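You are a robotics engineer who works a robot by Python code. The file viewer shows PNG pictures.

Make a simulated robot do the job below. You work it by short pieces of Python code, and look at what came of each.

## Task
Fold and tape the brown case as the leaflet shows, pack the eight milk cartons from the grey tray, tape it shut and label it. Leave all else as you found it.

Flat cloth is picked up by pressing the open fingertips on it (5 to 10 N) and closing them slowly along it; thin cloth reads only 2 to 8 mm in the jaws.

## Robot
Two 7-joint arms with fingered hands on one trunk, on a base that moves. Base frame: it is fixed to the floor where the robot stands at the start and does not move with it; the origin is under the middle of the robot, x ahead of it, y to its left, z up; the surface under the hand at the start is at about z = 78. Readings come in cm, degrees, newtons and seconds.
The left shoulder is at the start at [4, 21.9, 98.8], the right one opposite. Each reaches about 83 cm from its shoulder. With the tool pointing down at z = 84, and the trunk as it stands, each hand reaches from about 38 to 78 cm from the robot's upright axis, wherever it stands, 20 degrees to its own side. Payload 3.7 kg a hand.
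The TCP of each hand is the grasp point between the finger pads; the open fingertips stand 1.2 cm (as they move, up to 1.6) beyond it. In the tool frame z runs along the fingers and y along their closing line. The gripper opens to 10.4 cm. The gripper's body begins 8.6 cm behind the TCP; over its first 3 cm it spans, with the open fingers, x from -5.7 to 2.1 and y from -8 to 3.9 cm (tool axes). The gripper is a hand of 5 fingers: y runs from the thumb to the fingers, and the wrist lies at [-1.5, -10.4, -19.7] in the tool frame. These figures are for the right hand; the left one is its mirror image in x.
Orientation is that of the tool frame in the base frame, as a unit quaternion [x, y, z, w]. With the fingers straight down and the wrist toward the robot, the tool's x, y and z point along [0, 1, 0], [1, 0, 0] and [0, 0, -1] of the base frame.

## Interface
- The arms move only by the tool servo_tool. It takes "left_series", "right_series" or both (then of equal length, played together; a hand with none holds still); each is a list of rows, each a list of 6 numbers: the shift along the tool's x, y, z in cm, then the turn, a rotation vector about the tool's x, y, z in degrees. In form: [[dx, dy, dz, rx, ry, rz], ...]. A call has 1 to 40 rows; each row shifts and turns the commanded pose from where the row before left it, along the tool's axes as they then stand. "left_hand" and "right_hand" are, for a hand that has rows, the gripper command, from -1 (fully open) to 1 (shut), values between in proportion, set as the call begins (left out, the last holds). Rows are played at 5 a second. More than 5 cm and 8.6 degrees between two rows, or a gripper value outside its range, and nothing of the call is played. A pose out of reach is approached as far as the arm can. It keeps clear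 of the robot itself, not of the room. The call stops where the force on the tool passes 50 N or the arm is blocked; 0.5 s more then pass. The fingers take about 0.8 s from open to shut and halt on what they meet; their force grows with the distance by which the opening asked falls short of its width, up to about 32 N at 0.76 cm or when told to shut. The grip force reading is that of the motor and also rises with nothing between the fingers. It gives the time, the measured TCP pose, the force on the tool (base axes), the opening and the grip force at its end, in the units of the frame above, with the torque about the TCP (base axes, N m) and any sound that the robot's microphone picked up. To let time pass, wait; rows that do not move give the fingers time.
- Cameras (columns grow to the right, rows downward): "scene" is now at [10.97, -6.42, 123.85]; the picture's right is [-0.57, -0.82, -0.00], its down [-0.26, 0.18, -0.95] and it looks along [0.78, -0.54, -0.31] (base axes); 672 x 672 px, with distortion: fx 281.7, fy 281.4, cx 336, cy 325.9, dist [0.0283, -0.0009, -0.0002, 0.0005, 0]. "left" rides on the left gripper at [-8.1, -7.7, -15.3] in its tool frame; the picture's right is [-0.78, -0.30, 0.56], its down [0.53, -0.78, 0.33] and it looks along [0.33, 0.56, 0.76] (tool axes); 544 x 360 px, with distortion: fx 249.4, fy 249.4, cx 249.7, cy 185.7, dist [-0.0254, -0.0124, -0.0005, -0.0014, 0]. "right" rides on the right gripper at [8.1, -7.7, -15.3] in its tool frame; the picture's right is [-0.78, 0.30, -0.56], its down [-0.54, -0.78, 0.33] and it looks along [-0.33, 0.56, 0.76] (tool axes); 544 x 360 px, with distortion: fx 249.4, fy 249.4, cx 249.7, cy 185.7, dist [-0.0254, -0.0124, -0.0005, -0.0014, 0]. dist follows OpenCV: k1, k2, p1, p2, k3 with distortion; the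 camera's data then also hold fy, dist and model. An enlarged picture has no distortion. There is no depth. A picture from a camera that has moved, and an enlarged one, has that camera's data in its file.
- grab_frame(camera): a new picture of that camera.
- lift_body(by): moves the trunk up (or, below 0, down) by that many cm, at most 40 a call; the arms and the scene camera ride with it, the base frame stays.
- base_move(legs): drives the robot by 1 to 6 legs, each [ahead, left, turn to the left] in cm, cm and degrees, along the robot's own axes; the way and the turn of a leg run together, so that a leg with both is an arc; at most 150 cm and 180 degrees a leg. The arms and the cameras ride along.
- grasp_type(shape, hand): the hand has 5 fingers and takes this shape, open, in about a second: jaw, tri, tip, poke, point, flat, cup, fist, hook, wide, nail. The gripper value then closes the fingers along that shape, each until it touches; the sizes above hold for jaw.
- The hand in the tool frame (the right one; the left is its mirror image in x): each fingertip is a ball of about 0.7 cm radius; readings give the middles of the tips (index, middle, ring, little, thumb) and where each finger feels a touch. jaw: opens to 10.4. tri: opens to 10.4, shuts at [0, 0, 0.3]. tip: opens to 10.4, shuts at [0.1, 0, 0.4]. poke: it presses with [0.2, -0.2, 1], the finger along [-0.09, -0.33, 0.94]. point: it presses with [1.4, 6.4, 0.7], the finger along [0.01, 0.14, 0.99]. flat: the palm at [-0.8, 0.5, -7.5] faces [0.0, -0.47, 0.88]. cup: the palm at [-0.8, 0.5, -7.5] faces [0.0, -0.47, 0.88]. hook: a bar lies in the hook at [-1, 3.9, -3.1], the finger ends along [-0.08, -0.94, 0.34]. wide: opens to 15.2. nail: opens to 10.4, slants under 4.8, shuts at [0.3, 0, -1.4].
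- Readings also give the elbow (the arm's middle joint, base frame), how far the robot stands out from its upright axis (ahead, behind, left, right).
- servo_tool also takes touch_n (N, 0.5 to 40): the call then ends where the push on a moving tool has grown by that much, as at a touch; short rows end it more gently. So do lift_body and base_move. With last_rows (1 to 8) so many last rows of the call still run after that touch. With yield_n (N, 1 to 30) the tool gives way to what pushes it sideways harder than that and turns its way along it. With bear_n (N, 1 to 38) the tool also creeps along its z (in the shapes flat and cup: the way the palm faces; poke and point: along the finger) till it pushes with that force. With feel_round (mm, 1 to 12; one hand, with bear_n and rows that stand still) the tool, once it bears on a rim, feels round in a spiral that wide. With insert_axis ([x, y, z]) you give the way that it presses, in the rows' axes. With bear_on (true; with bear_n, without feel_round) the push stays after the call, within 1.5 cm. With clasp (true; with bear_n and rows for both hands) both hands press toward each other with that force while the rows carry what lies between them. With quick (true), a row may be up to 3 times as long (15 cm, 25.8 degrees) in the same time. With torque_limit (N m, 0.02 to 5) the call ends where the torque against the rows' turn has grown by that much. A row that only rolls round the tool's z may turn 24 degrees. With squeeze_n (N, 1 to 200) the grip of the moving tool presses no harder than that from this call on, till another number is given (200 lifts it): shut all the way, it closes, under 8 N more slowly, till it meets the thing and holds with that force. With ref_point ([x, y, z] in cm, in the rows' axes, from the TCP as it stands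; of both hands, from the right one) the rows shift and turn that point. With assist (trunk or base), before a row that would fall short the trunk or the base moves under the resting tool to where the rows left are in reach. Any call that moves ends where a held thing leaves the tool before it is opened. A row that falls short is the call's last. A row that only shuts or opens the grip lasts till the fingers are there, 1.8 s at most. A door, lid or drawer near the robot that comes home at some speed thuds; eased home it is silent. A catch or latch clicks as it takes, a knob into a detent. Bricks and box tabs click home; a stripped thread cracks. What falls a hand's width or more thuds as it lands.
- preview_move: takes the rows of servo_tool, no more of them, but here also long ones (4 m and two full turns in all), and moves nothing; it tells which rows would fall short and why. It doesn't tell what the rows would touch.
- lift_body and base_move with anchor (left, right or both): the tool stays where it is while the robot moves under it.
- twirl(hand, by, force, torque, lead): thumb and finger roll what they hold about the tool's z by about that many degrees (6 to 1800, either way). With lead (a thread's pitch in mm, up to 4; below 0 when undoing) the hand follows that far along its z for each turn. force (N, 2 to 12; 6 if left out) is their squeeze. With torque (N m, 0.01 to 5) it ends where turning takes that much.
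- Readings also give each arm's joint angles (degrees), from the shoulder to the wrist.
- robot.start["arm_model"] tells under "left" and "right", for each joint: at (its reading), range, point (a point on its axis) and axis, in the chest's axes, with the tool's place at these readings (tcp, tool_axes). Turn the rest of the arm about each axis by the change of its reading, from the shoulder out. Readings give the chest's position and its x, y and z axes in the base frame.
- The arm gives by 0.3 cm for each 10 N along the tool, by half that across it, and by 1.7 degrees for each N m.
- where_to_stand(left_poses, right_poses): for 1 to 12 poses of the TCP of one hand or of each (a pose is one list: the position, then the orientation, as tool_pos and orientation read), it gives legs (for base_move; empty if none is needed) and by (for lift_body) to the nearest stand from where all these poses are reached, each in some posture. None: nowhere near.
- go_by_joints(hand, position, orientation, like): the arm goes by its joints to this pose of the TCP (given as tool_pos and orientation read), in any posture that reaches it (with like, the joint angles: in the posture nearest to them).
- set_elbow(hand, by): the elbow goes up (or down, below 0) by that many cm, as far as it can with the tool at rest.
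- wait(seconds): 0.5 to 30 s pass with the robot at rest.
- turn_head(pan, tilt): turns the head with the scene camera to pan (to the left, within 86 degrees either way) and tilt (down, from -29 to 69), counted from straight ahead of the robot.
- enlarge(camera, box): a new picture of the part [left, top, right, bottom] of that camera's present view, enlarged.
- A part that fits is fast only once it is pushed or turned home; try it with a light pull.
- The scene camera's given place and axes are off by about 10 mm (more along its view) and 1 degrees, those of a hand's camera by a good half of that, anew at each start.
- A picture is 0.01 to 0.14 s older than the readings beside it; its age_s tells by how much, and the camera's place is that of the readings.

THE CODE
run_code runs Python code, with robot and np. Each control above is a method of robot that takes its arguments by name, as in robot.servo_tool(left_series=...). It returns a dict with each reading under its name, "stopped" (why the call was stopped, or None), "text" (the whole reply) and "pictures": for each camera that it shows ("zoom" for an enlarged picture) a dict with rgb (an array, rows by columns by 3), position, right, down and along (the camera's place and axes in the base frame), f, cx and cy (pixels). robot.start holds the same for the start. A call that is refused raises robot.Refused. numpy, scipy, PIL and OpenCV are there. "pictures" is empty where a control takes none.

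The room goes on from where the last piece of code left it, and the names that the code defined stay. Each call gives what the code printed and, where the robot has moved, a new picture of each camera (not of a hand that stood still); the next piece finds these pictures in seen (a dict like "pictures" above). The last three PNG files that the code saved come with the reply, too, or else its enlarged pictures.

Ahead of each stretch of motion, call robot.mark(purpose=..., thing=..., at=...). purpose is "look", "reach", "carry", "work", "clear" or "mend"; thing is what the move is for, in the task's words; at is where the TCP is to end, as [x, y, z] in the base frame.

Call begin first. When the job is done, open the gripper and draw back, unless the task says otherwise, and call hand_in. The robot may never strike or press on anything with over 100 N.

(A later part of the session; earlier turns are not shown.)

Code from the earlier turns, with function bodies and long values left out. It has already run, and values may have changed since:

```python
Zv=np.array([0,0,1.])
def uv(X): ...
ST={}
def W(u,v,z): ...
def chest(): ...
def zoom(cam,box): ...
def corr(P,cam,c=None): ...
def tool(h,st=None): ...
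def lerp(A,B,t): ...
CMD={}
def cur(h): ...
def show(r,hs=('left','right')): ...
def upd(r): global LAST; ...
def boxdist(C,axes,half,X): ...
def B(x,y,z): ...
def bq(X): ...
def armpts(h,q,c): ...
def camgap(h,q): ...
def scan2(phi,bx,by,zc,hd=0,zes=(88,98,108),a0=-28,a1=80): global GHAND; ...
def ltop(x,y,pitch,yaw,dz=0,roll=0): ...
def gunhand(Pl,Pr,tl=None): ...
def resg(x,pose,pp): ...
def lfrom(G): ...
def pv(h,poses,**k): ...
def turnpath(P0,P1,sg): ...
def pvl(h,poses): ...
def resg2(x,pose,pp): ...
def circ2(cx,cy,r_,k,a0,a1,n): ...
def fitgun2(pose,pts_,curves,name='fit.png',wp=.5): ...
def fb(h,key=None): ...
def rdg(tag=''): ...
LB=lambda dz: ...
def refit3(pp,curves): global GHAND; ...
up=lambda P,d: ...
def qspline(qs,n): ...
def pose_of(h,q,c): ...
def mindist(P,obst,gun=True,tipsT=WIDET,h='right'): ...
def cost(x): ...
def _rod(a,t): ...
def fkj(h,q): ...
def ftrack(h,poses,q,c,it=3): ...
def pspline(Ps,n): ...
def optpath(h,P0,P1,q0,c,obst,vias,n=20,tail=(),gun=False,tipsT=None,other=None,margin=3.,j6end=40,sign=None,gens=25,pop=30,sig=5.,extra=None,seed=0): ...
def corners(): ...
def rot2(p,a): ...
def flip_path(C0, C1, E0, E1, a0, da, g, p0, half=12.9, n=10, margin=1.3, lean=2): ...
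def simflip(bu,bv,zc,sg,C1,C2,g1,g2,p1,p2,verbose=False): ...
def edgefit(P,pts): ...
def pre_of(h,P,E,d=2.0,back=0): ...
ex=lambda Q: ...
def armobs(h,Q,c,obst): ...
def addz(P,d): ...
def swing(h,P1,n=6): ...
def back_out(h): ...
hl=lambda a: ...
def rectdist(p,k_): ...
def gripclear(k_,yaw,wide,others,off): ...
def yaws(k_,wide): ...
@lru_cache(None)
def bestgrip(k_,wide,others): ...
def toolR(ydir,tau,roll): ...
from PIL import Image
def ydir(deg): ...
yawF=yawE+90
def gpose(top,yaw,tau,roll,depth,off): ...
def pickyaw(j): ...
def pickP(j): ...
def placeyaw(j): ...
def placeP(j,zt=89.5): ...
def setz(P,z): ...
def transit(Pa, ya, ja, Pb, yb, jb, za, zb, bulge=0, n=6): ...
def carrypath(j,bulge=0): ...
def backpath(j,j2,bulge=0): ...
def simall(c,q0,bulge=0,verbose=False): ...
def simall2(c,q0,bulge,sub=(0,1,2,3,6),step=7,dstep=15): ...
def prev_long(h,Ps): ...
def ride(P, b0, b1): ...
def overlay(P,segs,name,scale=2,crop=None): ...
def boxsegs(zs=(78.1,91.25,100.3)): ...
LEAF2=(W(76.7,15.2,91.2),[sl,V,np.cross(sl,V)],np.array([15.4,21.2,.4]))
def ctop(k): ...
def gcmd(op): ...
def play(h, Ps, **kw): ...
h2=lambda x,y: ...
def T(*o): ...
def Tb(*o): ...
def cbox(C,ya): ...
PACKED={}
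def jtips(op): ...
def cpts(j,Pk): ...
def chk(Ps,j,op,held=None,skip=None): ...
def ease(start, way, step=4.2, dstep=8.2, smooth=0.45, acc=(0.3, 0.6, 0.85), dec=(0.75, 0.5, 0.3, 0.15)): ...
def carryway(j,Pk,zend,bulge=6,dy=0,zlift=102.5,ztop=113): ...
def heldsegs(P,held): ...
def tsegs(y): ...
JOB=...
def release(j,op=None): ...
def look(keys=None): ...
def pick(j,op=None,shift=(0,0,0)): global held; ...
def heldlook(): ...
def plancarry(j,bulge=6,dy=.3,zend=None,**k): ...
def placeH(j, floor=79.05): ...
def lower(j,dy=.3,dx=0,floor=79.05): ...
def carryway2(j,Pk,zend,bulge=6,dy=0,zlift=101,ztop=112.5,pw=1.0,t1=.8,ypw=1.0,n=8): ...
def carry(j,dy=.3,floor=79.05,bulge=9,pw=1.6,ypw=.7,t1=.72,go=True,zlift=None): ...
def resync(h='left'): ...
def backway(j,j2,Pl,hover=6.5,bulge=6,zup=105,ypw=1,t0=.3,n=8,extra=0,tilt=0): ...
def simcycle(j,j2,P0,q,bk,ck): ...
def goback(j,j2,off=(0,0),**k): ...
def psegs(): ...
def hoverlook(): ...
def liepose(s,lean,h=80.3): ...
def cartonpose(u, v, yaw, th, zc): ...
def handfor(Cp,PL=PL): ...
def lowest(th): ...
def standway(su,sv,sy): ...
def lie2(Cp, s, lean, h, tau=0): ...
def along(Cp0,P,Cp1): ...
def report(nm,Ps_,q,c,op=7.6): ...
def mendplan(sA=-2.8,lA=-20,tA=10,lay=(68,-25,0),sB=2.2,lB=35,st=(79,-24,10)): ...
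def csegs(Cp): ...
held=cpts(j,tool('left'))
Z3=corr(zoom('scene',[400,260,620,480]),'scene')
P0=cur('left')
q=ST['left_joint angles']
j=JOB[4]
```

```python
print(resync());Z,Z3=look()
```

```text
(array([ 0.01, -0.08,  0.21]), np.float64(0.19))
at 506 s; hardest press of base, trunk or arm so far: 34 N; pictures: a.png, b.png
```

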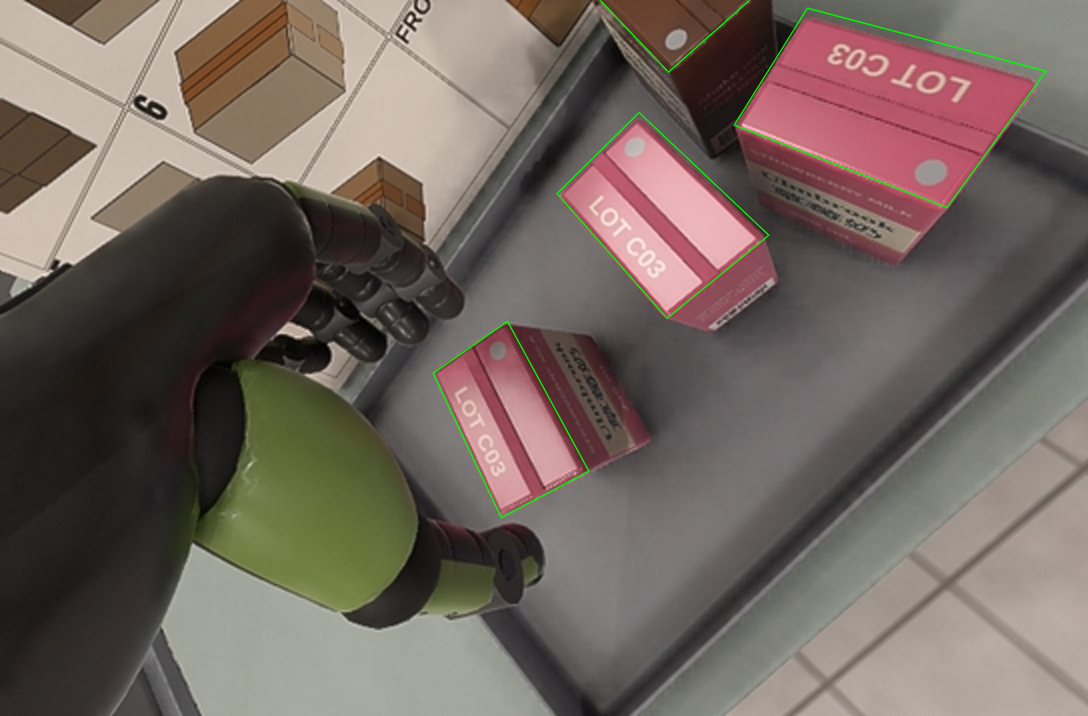

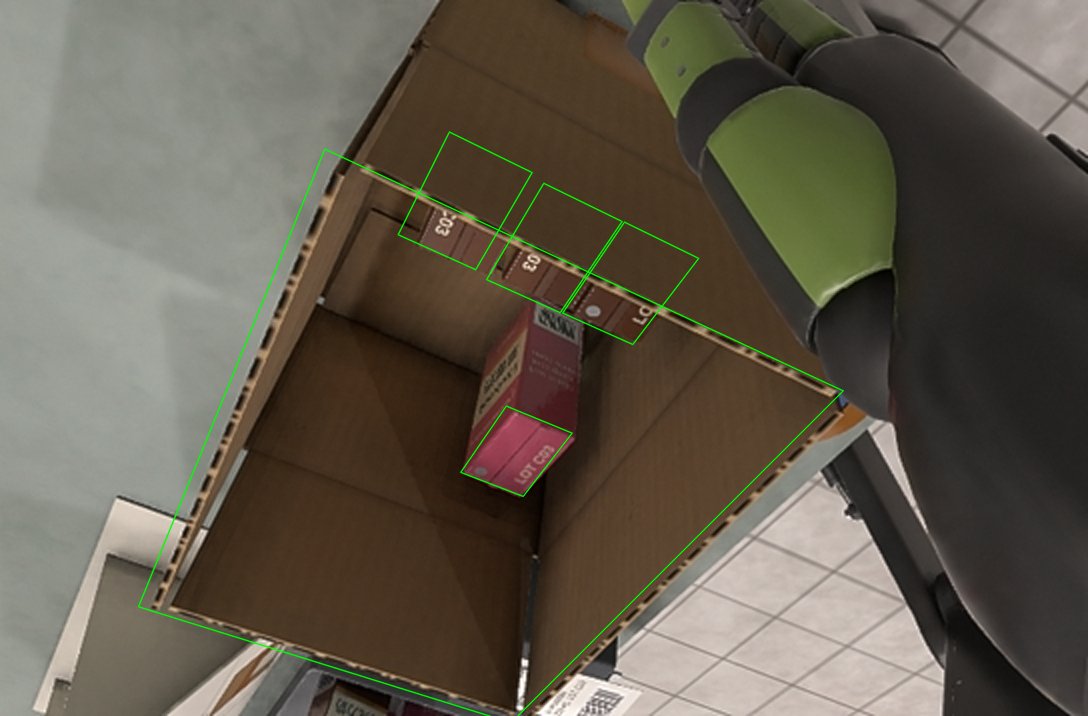

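```python
def pick(j,op=None,shift=(0,0,0),sq=18):
    global held
    Pk=pickP(j);Pk=(Pk[0]+W(*shift),Pk[1]);op=op or (7.6 if j[2] else 5.4);P0=cur('left');H=P0[0][2]-Pk[0][2]
    Ps=[(lerp(P0,Pk,f)[0]*[1,1,0]+Zv*(Pk[0][2]+H*g),lerp(P0,Pk,f)[1]) for f,g in((.6,.85),(1,.6),(1,.33),(1,.13),(1,.03),(1,0))]
    chk(Ps,j,op)
    r=play('left',Ps,left_hand=gcmd(op));F=np.array(r['left_wrist_force']);print('down: off',uv(tool('left')[0]-Pk[0]).round(2),'F',F,'gap',r['left_finger_gap'],r.get('left_touch'))
    if r['stopped'] or np.linalg.norm(F)>2.5: print('HALT');return r
    r=upd(robot.servo_tool(left_series=[[0]*6],left_hand=1,squeeze_n=sq));show(r,['left']);print(ST['left_fingertips'])
    held=cpts(j,tool('left'));return r
def carry(j,dy=.3,floor=79.1,bulge=2,pw=1.5,ypw=.7,t1=.72,go=True,zlift=None,step=3.6,dstep=7.5,hov=12):
    b=placeH(j,floor);P0=cur('left');low=P0[0][2]-78.5
    Ps=ease(P0,carryway2(j,P0,b[0][2]+hov,bulge,dy,zlift or 92+low,103.0+low,pw,t1,ypw),step=step,dstep=dstep,acc=(.2,.45,.7,.9),dec=(.7,.35,.1))
    chk(Ps,j,6.2 if j[2] else 4,held,j[0]);Q,E=ftrack('left',Ps,ST['left_joint angles'],chest())
    pr=prev_long('left',Ps)['text'].split('\n')[0];print(len(Ps),'rows; leaflet',round(min(boxdist(*LEAF2,P[0]+held@P[1].T).min() for P in Ps),1),'mine',E.max().round(2),'dq',np.abs(np.diff(Q,axis=0)).max().round(),'j6',Q[:,5].min().round(),Q[:,5].max().round(),'j4',Q[:,3].max().round(),Q[-1].round(),'|',pr)
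    if 'every row' not in pr or E.max()>.3 or not go: print('NOT MOVED');return
    robot.mark(purpose='carry',thing='milk carton into the case',at=[float(x) for x in b[0]])
    r=play('left',Ps);CMD.pop('left',None);print('hover',r['stopped'],bq(tool('left')[0]).round(2),'F',r['left_wrist_force'],'gap',r['left_finger_gap'],r['left_joint angles'],r.get('left_touch'));return r
JOB[4]=('F',-18,1,-7.2,-.6,11,2,1.9,.9);JOB[5]=('D',-10,1,-7.05,3.65,11,2,1.9,.9);j=JOB[4]
r=pick(j);Z=heldlook()
b=placeH(j,79.2);print(bq(b[0]));chk([addz(b,z) for z in(9,6,3,0)],j,6.9,held,j[0]);carry(j,dy=.2,go=False)
```

```text
hand {'F': 0.3} carton {}
down: off [ 0.05 -0.02 -0.19] F [ 0.3 -1.8  0.1] gap 7.59 None
stopped: None t 509.2
left uv [54.5  22.96 86.87] F [-0.38 -0.61  0.7 ] T [-0.06 -0.11 -0.02] gap 5.7 grip 17.9 q [75.1, 113.0, -110.8, 86.7, 123.3, -35.7, -53.6]
  | left_mean force: [0.35, -0.06, -0.24]
  | left_touch: [[-0.64, 3.23, 0.55], [1.16, 3.2, 0.5], [2.7, 3.11, 0.08], -, [-0.09, -3.29, 0.18]]
  | right_mean force: [0.01, 0.15, 0.14]
  | left joints allow a turn about the tool's z of: [130.0, -10.0]
  | hardest press of base, trunk or arm so far: 34 N
[[-0.63, 3.66, 0.43], [1.12, 3.61, 0.41], [2.71, 3.68, 0.02], [4.23, 4.36, -1.18], [-0.18, -3.8, 0.39]]
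[-7.2  -1.57 87.62]
 hand {'near': 2.16, 'L': -0.18, 'pH': 0.1} carton {'L': 2.46, 'pH': 0.29}
 hand {'L': 1.06} carton {'L': 2.47, 'pH': 1.5}
30 rows; leaflet 10.2 mine 0.0 dq 7.0 j6 -91.0 -37.0 j4 119.0 [ 73.  26. -68.  91.  80. -79. -17.] | every row is in reach
NOT MOVED
at 509 s; hardest press of base, trunk or arm so far: 34 N; pictures: scene, left, a.png
```

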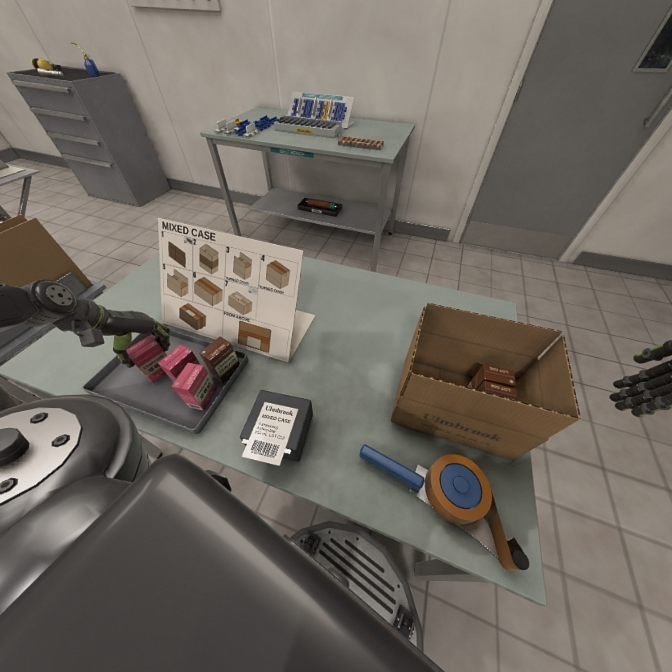

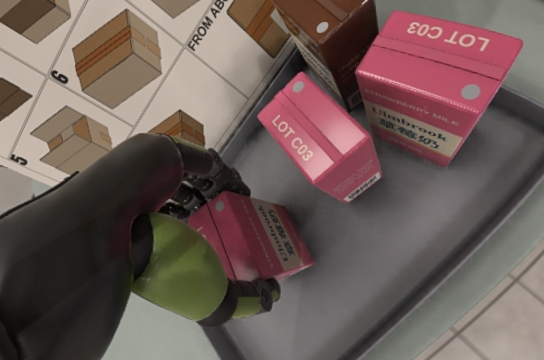

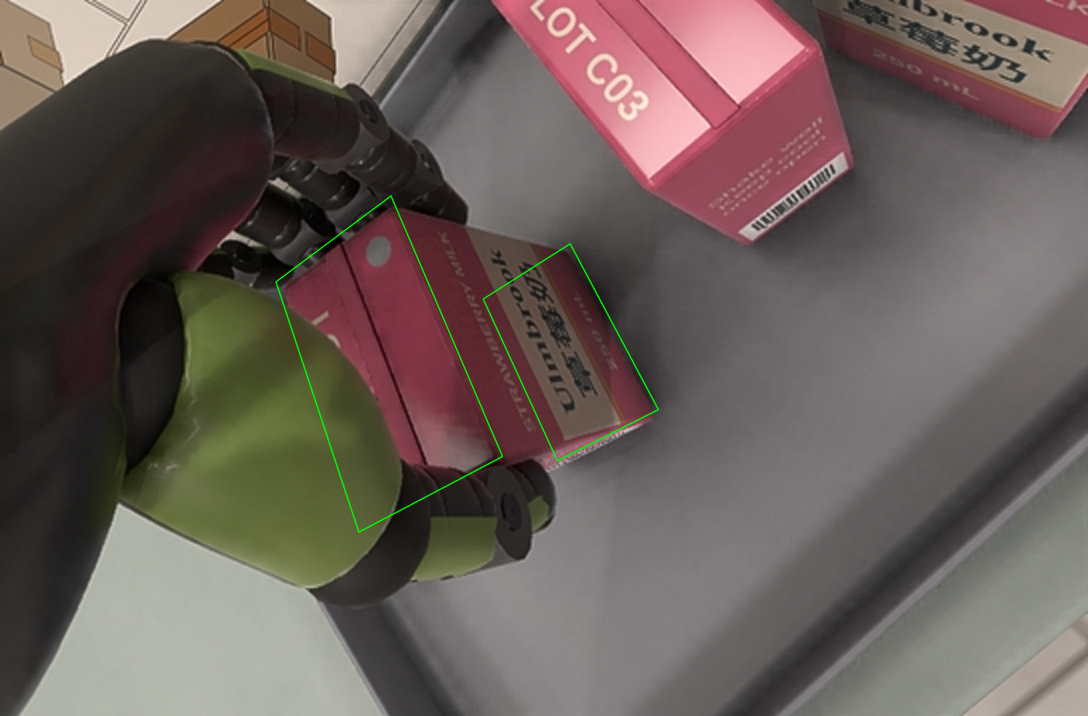

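```python
JOB[4]=('F',-18,1,-7.15,-.5,11,2,1.9,.9);j=JOB[4]
r=carry(j,dy=.1,floor=79.2)
```

```text
hand {'L': 1.11} carton {'L': 2.52, 'pH': 1.6}
30 rows; leaflet 10.2 mine 0.0 dq 7.0 j6 -91.0 -37.0 j4 119.0 [ 73.  26. -68.  91.  80. -79. -17.] | every row is in reach
hover None [-7.2  -0.78 99.68] F [0.5, 0.5, -3.7] gap 5.65 [74.6, 27.2, -68.1, 90.9, 81.6, -78.8, -16.8] [[-0.63, 3.2, 0.52], [1.16, 3.24, 0.57], [2.85, 3.09, 0.12], None, [0.02, -3.27, 0.22]]
at 516 s; hardest press of base, trunk or arm so far: 34 N; pictures: scene, left
```

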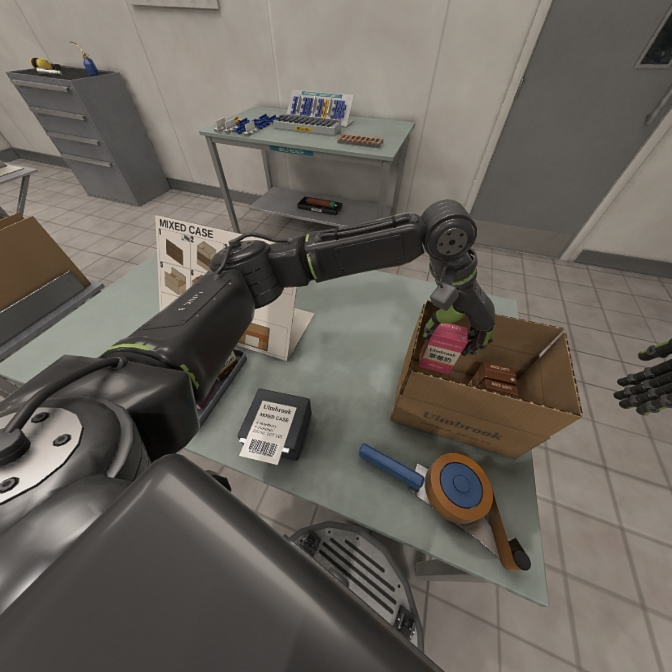

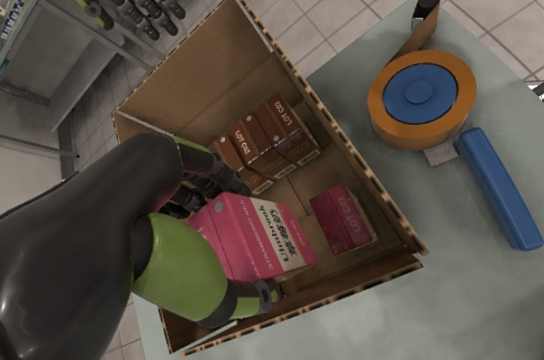

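```python
Z,Z3=hoverlook()
```

```text
(array([-0.16,  0.18,  0.11]), np.float64(0.11)) [-7.39 -0.93 99.79]
at 516 s; hardest press of base, trunk or arm so far: 34 N; pictures: a.png, b.png
```

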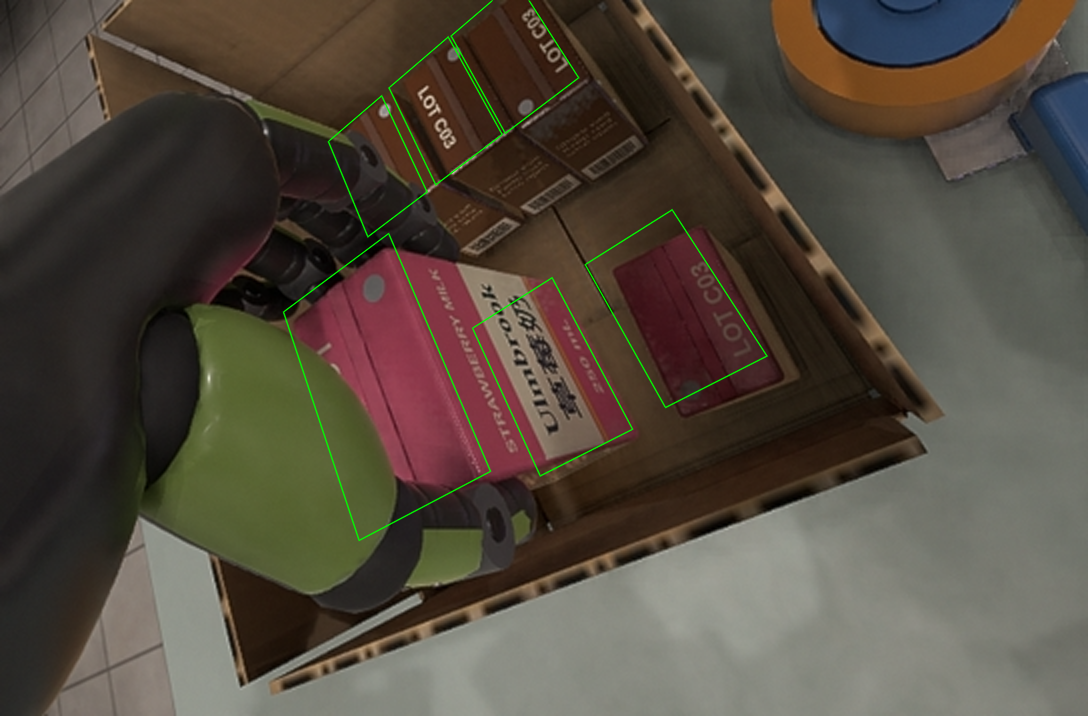

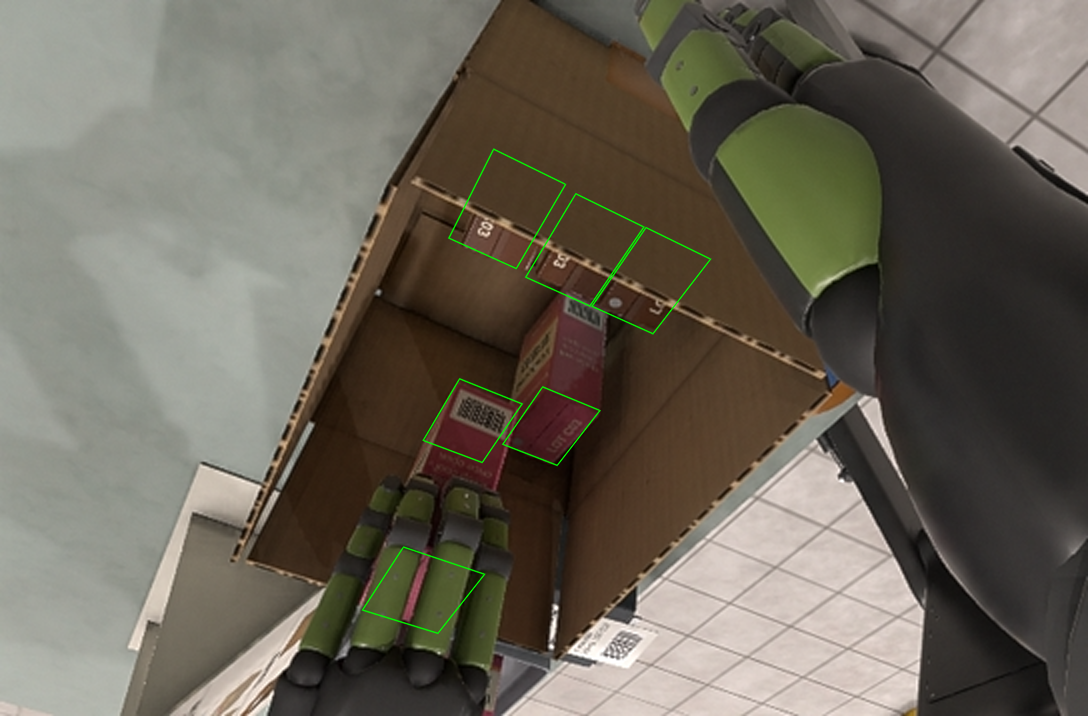

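```python
PACKED['H']=(B(-7.6,-5.25,89.6),yawF)
JOB[4]=('F',-18,1,-7.2,-.7,11,2,1.9,.9);j=JOB[4]
r=lower(j,dy=.1,floor=79.1)
Z3=corr(zoom('scene',[380,260,600,480]),'scene');Image.fromarray(Z3['rgb']).save('b.png')
```

```text
low None [-7.23 -1.62 87.9 ] F [ 0.1 -0.6 -3.2]
touch stopped in row 4 (le [-7.15 -1.42 87.48] want [-7.2  -1.67 87.52] F [-1.4  0.2 -1.4]
at 519 s; hardest press of base, trunk or arm so far: 34 N; pictures: scene, left, b.png
```

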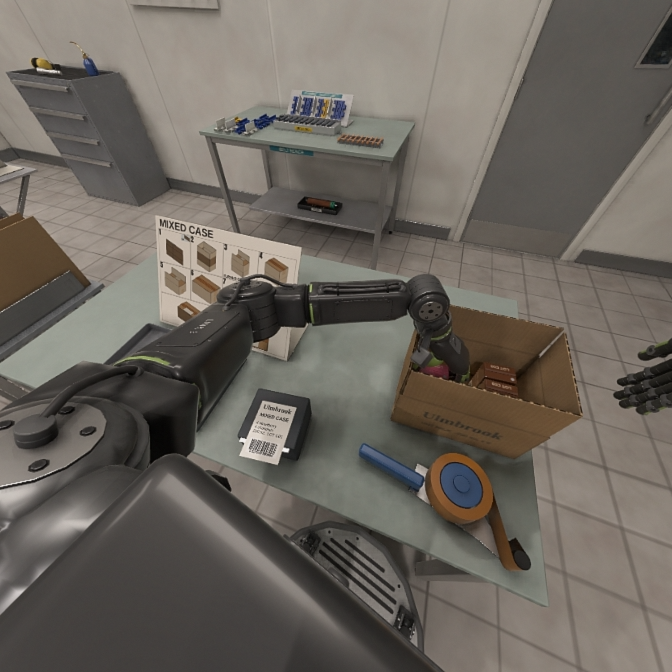

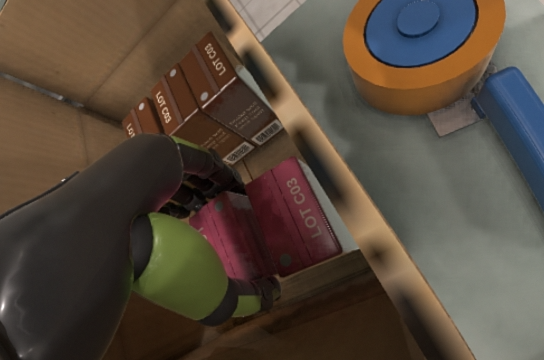

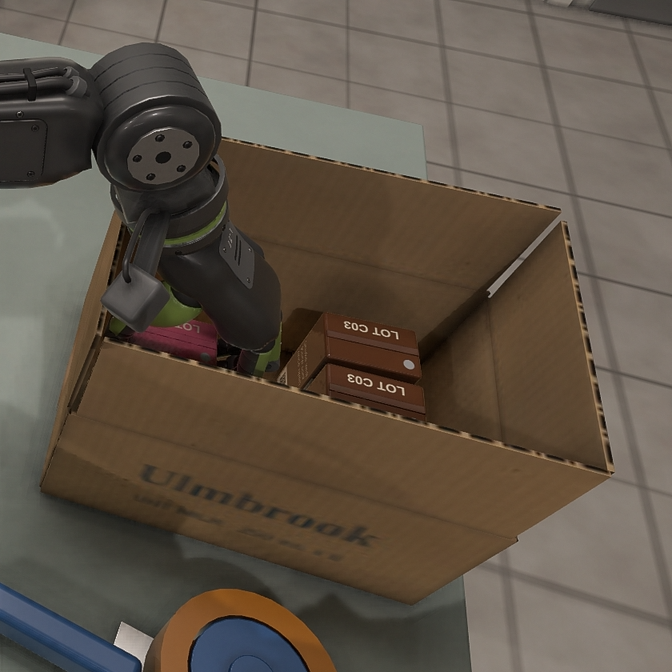

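```python
release(j,op=7.2);print(resync())
print(simcycle(j,JOB[5],cur('left'),ST['left_joint angles'],dict(bulge=3),dict(bulge=4,pw=1.5,ypw=.7,t1=.72))[0])
r=goback(j,JOB[5],off=(-.15,0),bulge=3);j=JOB[5]
```

```text
released; F [ 0.3  0.3 -0.4] gap 7.47 None [-7.1  -0.49 89.57]
(array([-0.02,  0.01,  0.15]), np.float64(0.18))
E0.0 dq9 j6 -85..-21 [ 52 115 -95 110  93 -21  -6] | E0.0 dq10 j6 -98..-23 [ 60  21 -63  75  70 -73 -32]
22 rows
 hand {'L': 0.61, 'D': 2.76} carton {}
mine 0.0 [ 55. 122. -87. 114. 100. -32. -11.] | every row is in reach
stopped: None t 526.4
left uv [54.88 13.75 93.42] F [-0.27  0.1   0.  ] T [ 0.03 -0.02  0.01] gap 7.4 grip 0.1 q [55.7, 122.1, -87.1, 114.2, 99.5, -32.9, -10.3]
  | left joints allow a turn about the tool's z of: [170.0, 0.0]
  | hardest press of base, trunk or arm so far: 34 N
[-0.37  0.02 -0.13]
at 526 s; hardest press of base, trunk or arm so far: 34 N; pictures: scene, left
```

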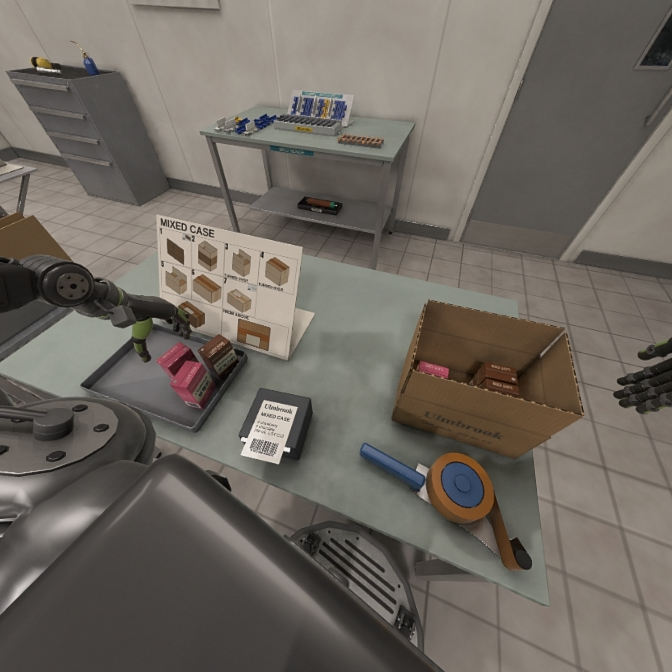

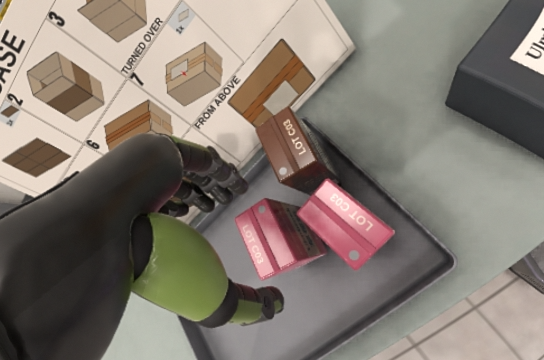

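```python
print(resync());Z,Z3=look()
```

```text
(array([-0.05, -0.16,  0.11]), np.float64(0.13))
at 526 s; hardest press of base, trunk or arm so far: 34 N; pictures: a.png, b.png
```

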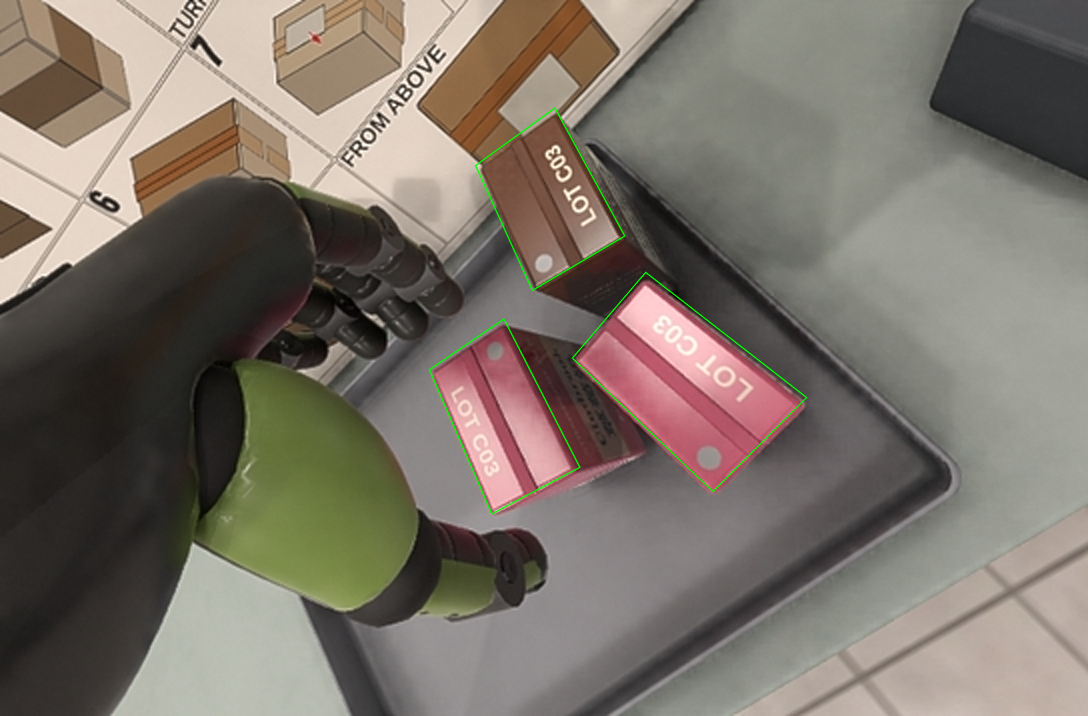

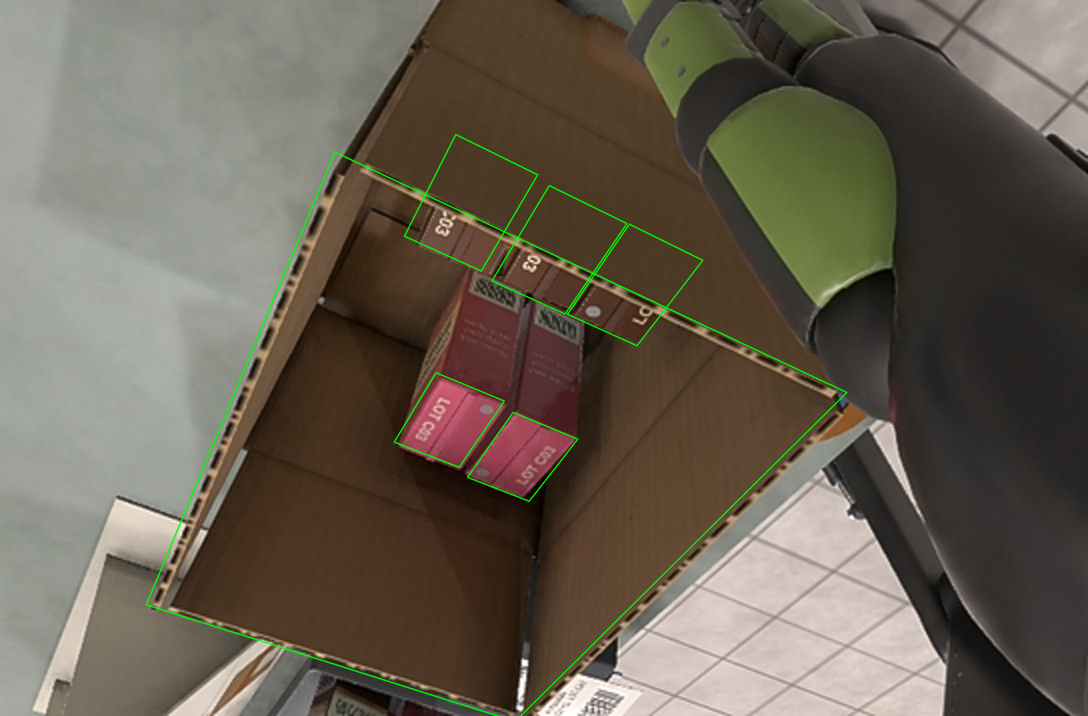

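```python
def gripok(r,w):
    t=r.get('left_touch') or [];return bool(t and t[4] and sum(x is not None for x in t[:4])>=3 and w-.9<r['left_finger_gap']<w+.2)
JOB[5]=('D',-10,1,-7.05,3.75,11,3,1.9,.9);j=JOB[5]
r=pick(j);Z=heldlook()
b=placeH(j,79.1);print(bq(b[0]));chk([addz(b,z) for z in(9,6,3,0)],j,6.9,held,j[0])
if gripok(r,6.2): r=carry(j,dy=0,bulge=4)
```

```text
hand {'D': 0.29, 'C': 0.87} carton {}
down: off [ 0.15  0.05 -0.1 ] F [-0.6 -0.2 -0.2] gap 7.79 None
stopped: None t 529.4
left uv [55.41 13.74 86.92] F [ 0.75 -0.2   0.7 ] T [ 0.01 -0.05  0.  ] gap 6.07 grip 17.8 q [51.5, 113.6, -95.7, 109.9, 87.7, -19.9, -1.1]
  | left_mean force: [0.09, -0.06, 0.24]
  | left_touch: [[-0.64, 3.29, 0.47], [1.11, 3.24, 0.49], [2.72, 3.05, 0.11], -, [-0.06, -3.25, 0.25]]
  | right_mean force: [0.04, 0.07, 0.0]
  | left joints allow a turn about the tool's z of: [0.0, 0.0]
  | hardest press of base, trunk or arm so far: 34 N
[[-0.64, 3.68, 0.35], [1.13, 3.8, 0.39], [2.72, 3.76, 0.03], [4.31, 4.32, -1.15], [-0.19, -3.79, 0.3]]
[-6.89  2.89 87.57]
 hand {'near': 2.56, 'far': -0.05, 'L': 0.04, 'pF': 0.3} carton {'far': 2.92, 'L': 2.64, 'pF': 0.23}
 hand {'far': 0.77, 'L': 1.21, 'C': 1.33} carton {'far': 2.91, 'L': 2.48, 'C': 1.6, 'E': 1.71, 'pF': 1.54}
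28 rows; leaflet 7.3 mine 0.0 dq 8.0 j6 -96.0 -21.0 j4 120.0 [ 71.  21. -61.  80.  76. -83. -25.] | every row is in reach
hover None [-7.06  3.24 99.51] F [0.7, 0.2, -2.4] gap 5.77 [72.2, 23.4, -63.3, 81.5, 78.1, -80.8, -25.1] [[-0.63, 3.31, 0.53], [1.04, 3.19, 0.54], [2.75, 3.14, 0.05], None, [-0.07, -3.17, 0.21]]
at 536 s; hardest press of base, trunk or arm so far: 34 N; pictures: scene, left, a.png
```

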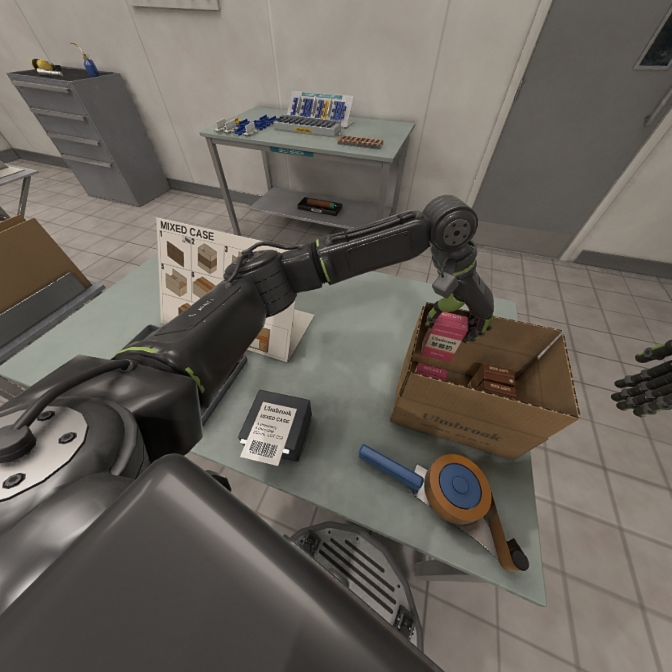

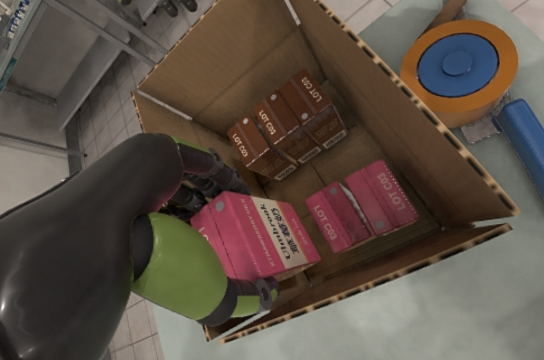

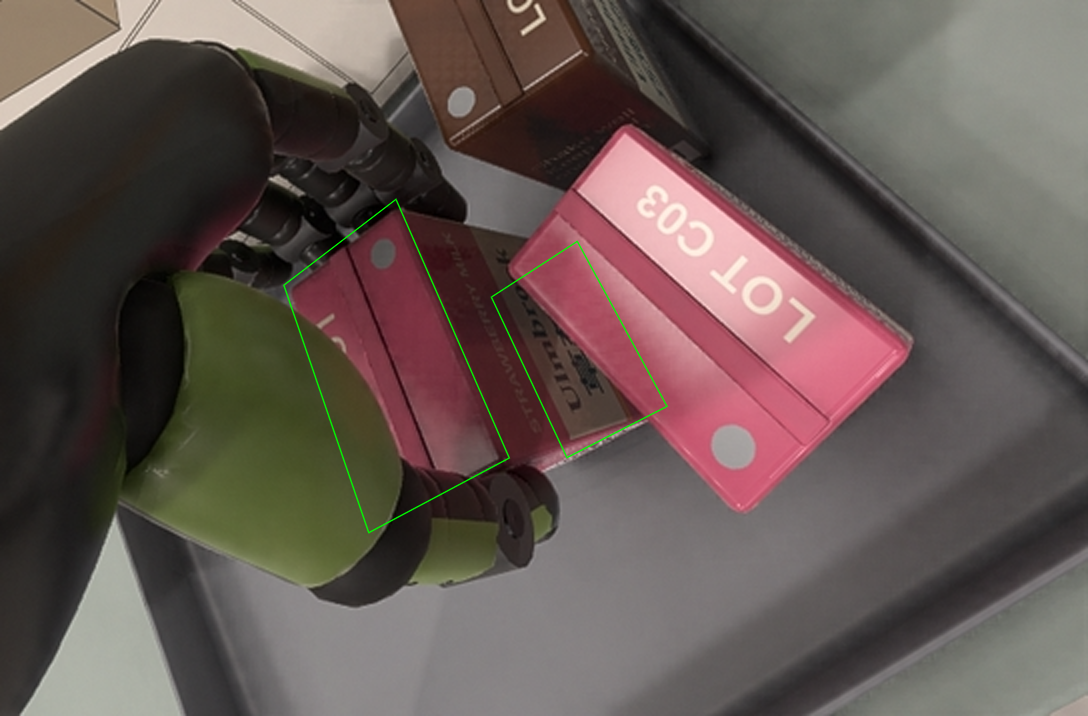

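```python
Z,Z3=hoverlook()
```

```text
(array([-0.2 ,  0.05,  0.23]), np.float64(0.17)) [-7.12  3.04 99.74]
at 536 s; hardest press of base, trunk or arm so far: 34 N; pictures: a.png, b.png
```

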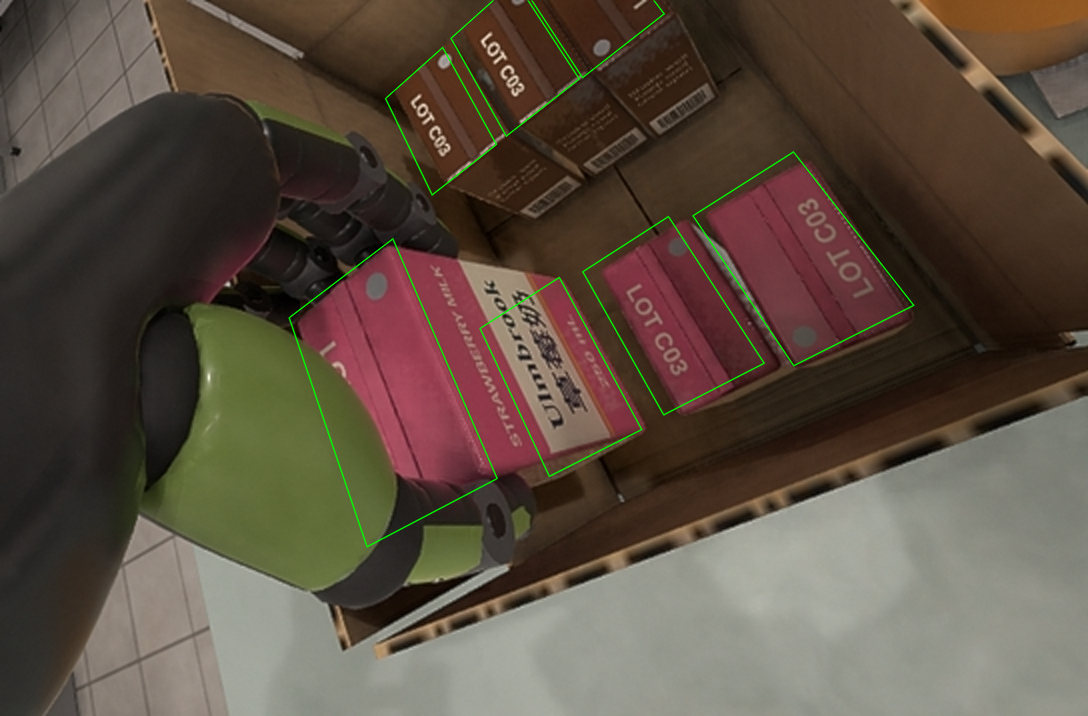

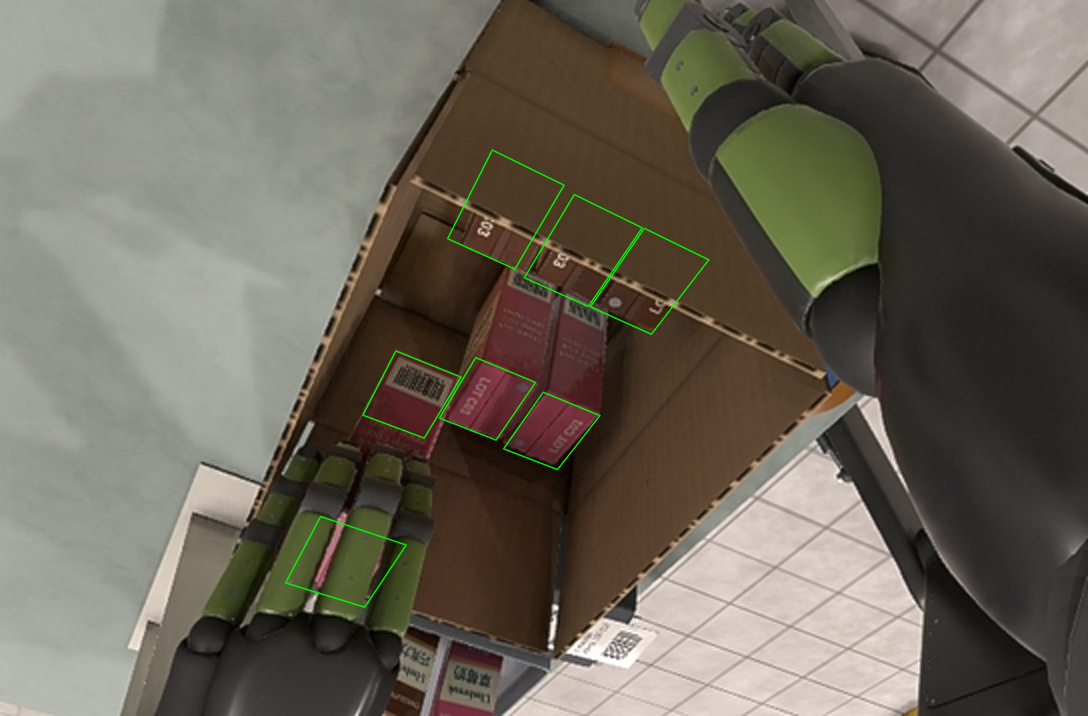

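```python
JOB[5]=('D',-10,1,-7.2,3.5,11,3,1.9,.9);j=JOB[5]
r=lower(j,dy=.1,floor=79.05)
Z3=corr(zoom('scene',[380,260,600,480]),'scene');Image.fromarray(Z3['rgb']).save('b.png')
```

```text
low None [-7.07  2.55 87.84] F [-1.1  0.6 -3.5]
touch stopped in row 2 (le [-7.01  2.77 87.92] want [-7.04  2.64 87.52] F [ 1.  -0.5 -2.5]
at 539 s; hardest press of base, trunk or arm so far: 34 N; pictures: scene, left, b.png
```

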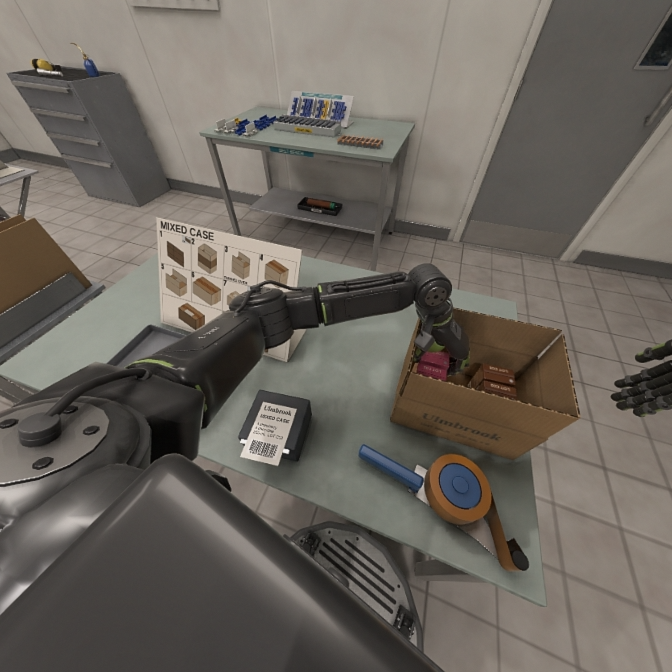

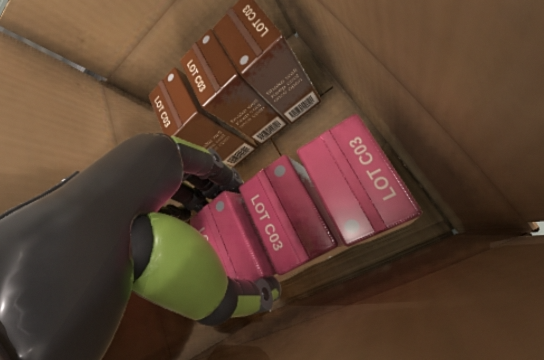

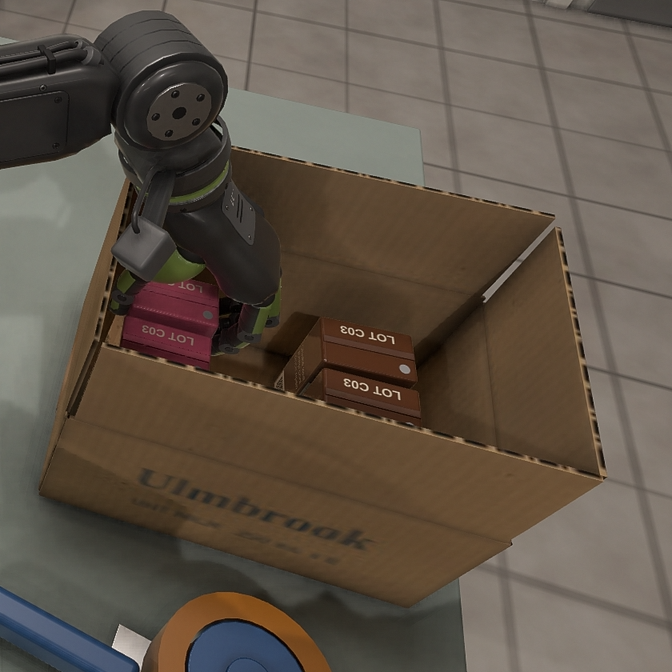

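```python
print(resync());P0=cur('left')
r=play('left',[addz(P0,-z) for z in(.22,.44,.62,.8)],touch_n=3);print(r['stopped'],bq(tool('left')[0]),uv(r['left_wrist_force']))
if r['stopped'] and tool('left')[0][2]<87.85 or np.array(r['left_wrist_force'])[2]>-1:
    release(j,op=7.2);print(resync())
    JOB[6]=('E',98,0,-.55,-3.3,10,0,2.2,1.2);JOB[7]=('C',76,0,-.45,2.9,0,0,2.0,1.2)
    for bk in(dict(bulge=3),dict(bulge=8),dict(bulge=8,ypw=1.5),dict(bulge=8,ypw=.7)):
        for ck in(dict(bulge=6,pw=1.5,ypw=.7,t1=.72),dict(bulge=9,pw=1.8,ypw=1,t1=.72)):
            print(bk,ck['bulge'],simcycle(j,JOB[6],cur('left'),ST['left_joint angles'],bk,ck)[0])
```

```text
(array([-0.28,  0.12, -0.12]), np.float64(0.16))
stopped in row 3 (left hand): the force on the tool changed by as much as was asked; the commanded pose now lies on the row's line, as far along as the tool got [-7.01  2.78 87.91] [-0.73  0.88 -1.1 ]
at 540 s; hardest press of base, trunk or arm so far: 34 N; pictures: scene
```

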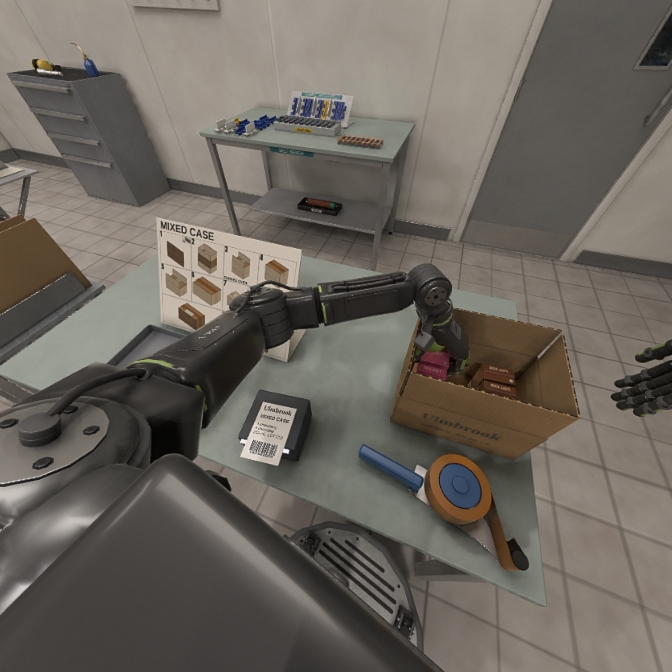

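```python
release(j,op=7.2);CMD.pop('left',None)
JOB[6]=('E',98,0,-.55,-3.3,10,0,2.2,1.2);JOB[7]=('C',76,0,-.45,2.9,0,0,2.0,1.2)
for bk in(dict(bulge=3),dict(bulge=8),dict(bulge=8,ypw=1.5),dict(bulge=8,ypw=.7)):
    for ck in(dict(bulge=6,pw=1.5,ypw=.7,t1=.72),dict(bulge=9,pw=1.8,ypw=1,t1=.72)):
        print(bk,ck['bulge'],simcycle(j,JOB[6],cur('left'),ST['left_joint angles'],bk,ck)[0])
for jj in JOB[6:]:
    Pk=pickP(jj);hl=cpts(jj,Pk);print(jj[0],'pick');chk([Pk],jj,5.4);print('place');chk([addz(placeP(jj,89.2),z) for z in(9,6,3,0)],jj,4.7,hl,jj[0])
print({k:bq(v[0]).round(2) for k,v in PACKED.items()})
```

```text
released; F [0.7 0.2 0.6] gap 7.43 None [-7.16  3.64 89.94]
{'bulge': 3} 6 E0.0 dq9 j6 -98..-71 [ 38 102 -77 126  56 -76 148] | E0.0 dq27 j6 -112..-77 [  79    7 -100   85   52  -81   99]
{'bulge': 3} 9 E0.0 dq9 j6 -98..-71 [ 38 102 -77 126  56 -76 148] | E0.1 dq30 j6 -115..-77 [ 77   7 -98  85  50 -82  98]
{'bulge': 8} 6 E0.0 dq8 j6 -98..-71 [ 37 102 -76 126  56 -76 148] | E0.0 dq27 j6 -112..-77 [  78    7 -100   85   52  -81   99]
{'bulge': 8} 9 E0.0 dq8 j6 -98..-71 [ 37 102 -76 126  56 -76 148] | E0.1 dq30 j6 -115..-77 [ 77   7 -98  85  50 -82  98]
{'bulge': 8, 'ypw': 1.5} 6 E0.0 dq8 j6 -114..-71 [ 32 102 -71 126  56 -75 148] | E0.0 dq27 j6 -112..-75 [  78    7 -100   85   52  -81   99]
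{'bulge': 8, 'ypw': 1.5} 9 E0.0 dq8 j6 -114..-71 [ 32 102 -71 126  56 -75 148] | E22.4 dq50 j6 -109..-55 [-66 147  51 110  59 -55 122]
{'bulge': 8, 'ypw': 0.7} 6 E0.0 dq8 j6 -87..-71 [ 39 102 -78 126  56 -76 148] | E0.0 dq27 j6 -112..-77 [  79    7 -100   85   52  -81   99]
{'bulge': 8, 'ypw': 0.7} 9 E0.0 dq8 j6 -87..-71 [ 39 102 -78 126  56 -76 148] | E0.1 dq30 j6 -114..-77 [ 77   7 -98  85  50 -82  98]
E pick
 hand {'C': 2.71, 'E': 0.53} carton {}
place
 hand {'near': -0.91, 'pB': 1.71, 'pA': 0.58, 'pH': 2.54, 'pG': 1.84, 'pF': -0.4, 'pD': 0.86} carton {'pB': 0.56, 'pA': 0.57, 'pH': 0.85, 'pF': 0.35, 'pD': 2.97}
C pick
 hand {'C': 0.65, 'E': 2.76} carton {}
place
 hand {'near': 1.01, 'far': 1.99, 'R': 2.66, 'pB': 2.49, 'pA': 1.62, 'pG': 1.05, 'pD': -0.15} carton {'pA': 0.47, 'pG': 0.57, 'pF': 0.45, 'pD': 0.51}
{'B': array([ 6.21, -4.65, 89.58]), 'A': array([ 6.22, -0.51, 89.65]), 'H': array([-7.6 , -5.25, 89.6 ]), 'G': array([ 6.32,  4.15, 89.42]), 'F': array([-7.1 , -0.49, 89.57]), 'D': array([-7.16,  3.64, 89.94])}
at 541 s; hardest press of base, trunk or arm so far: 34 N; pictures: scene, left
```

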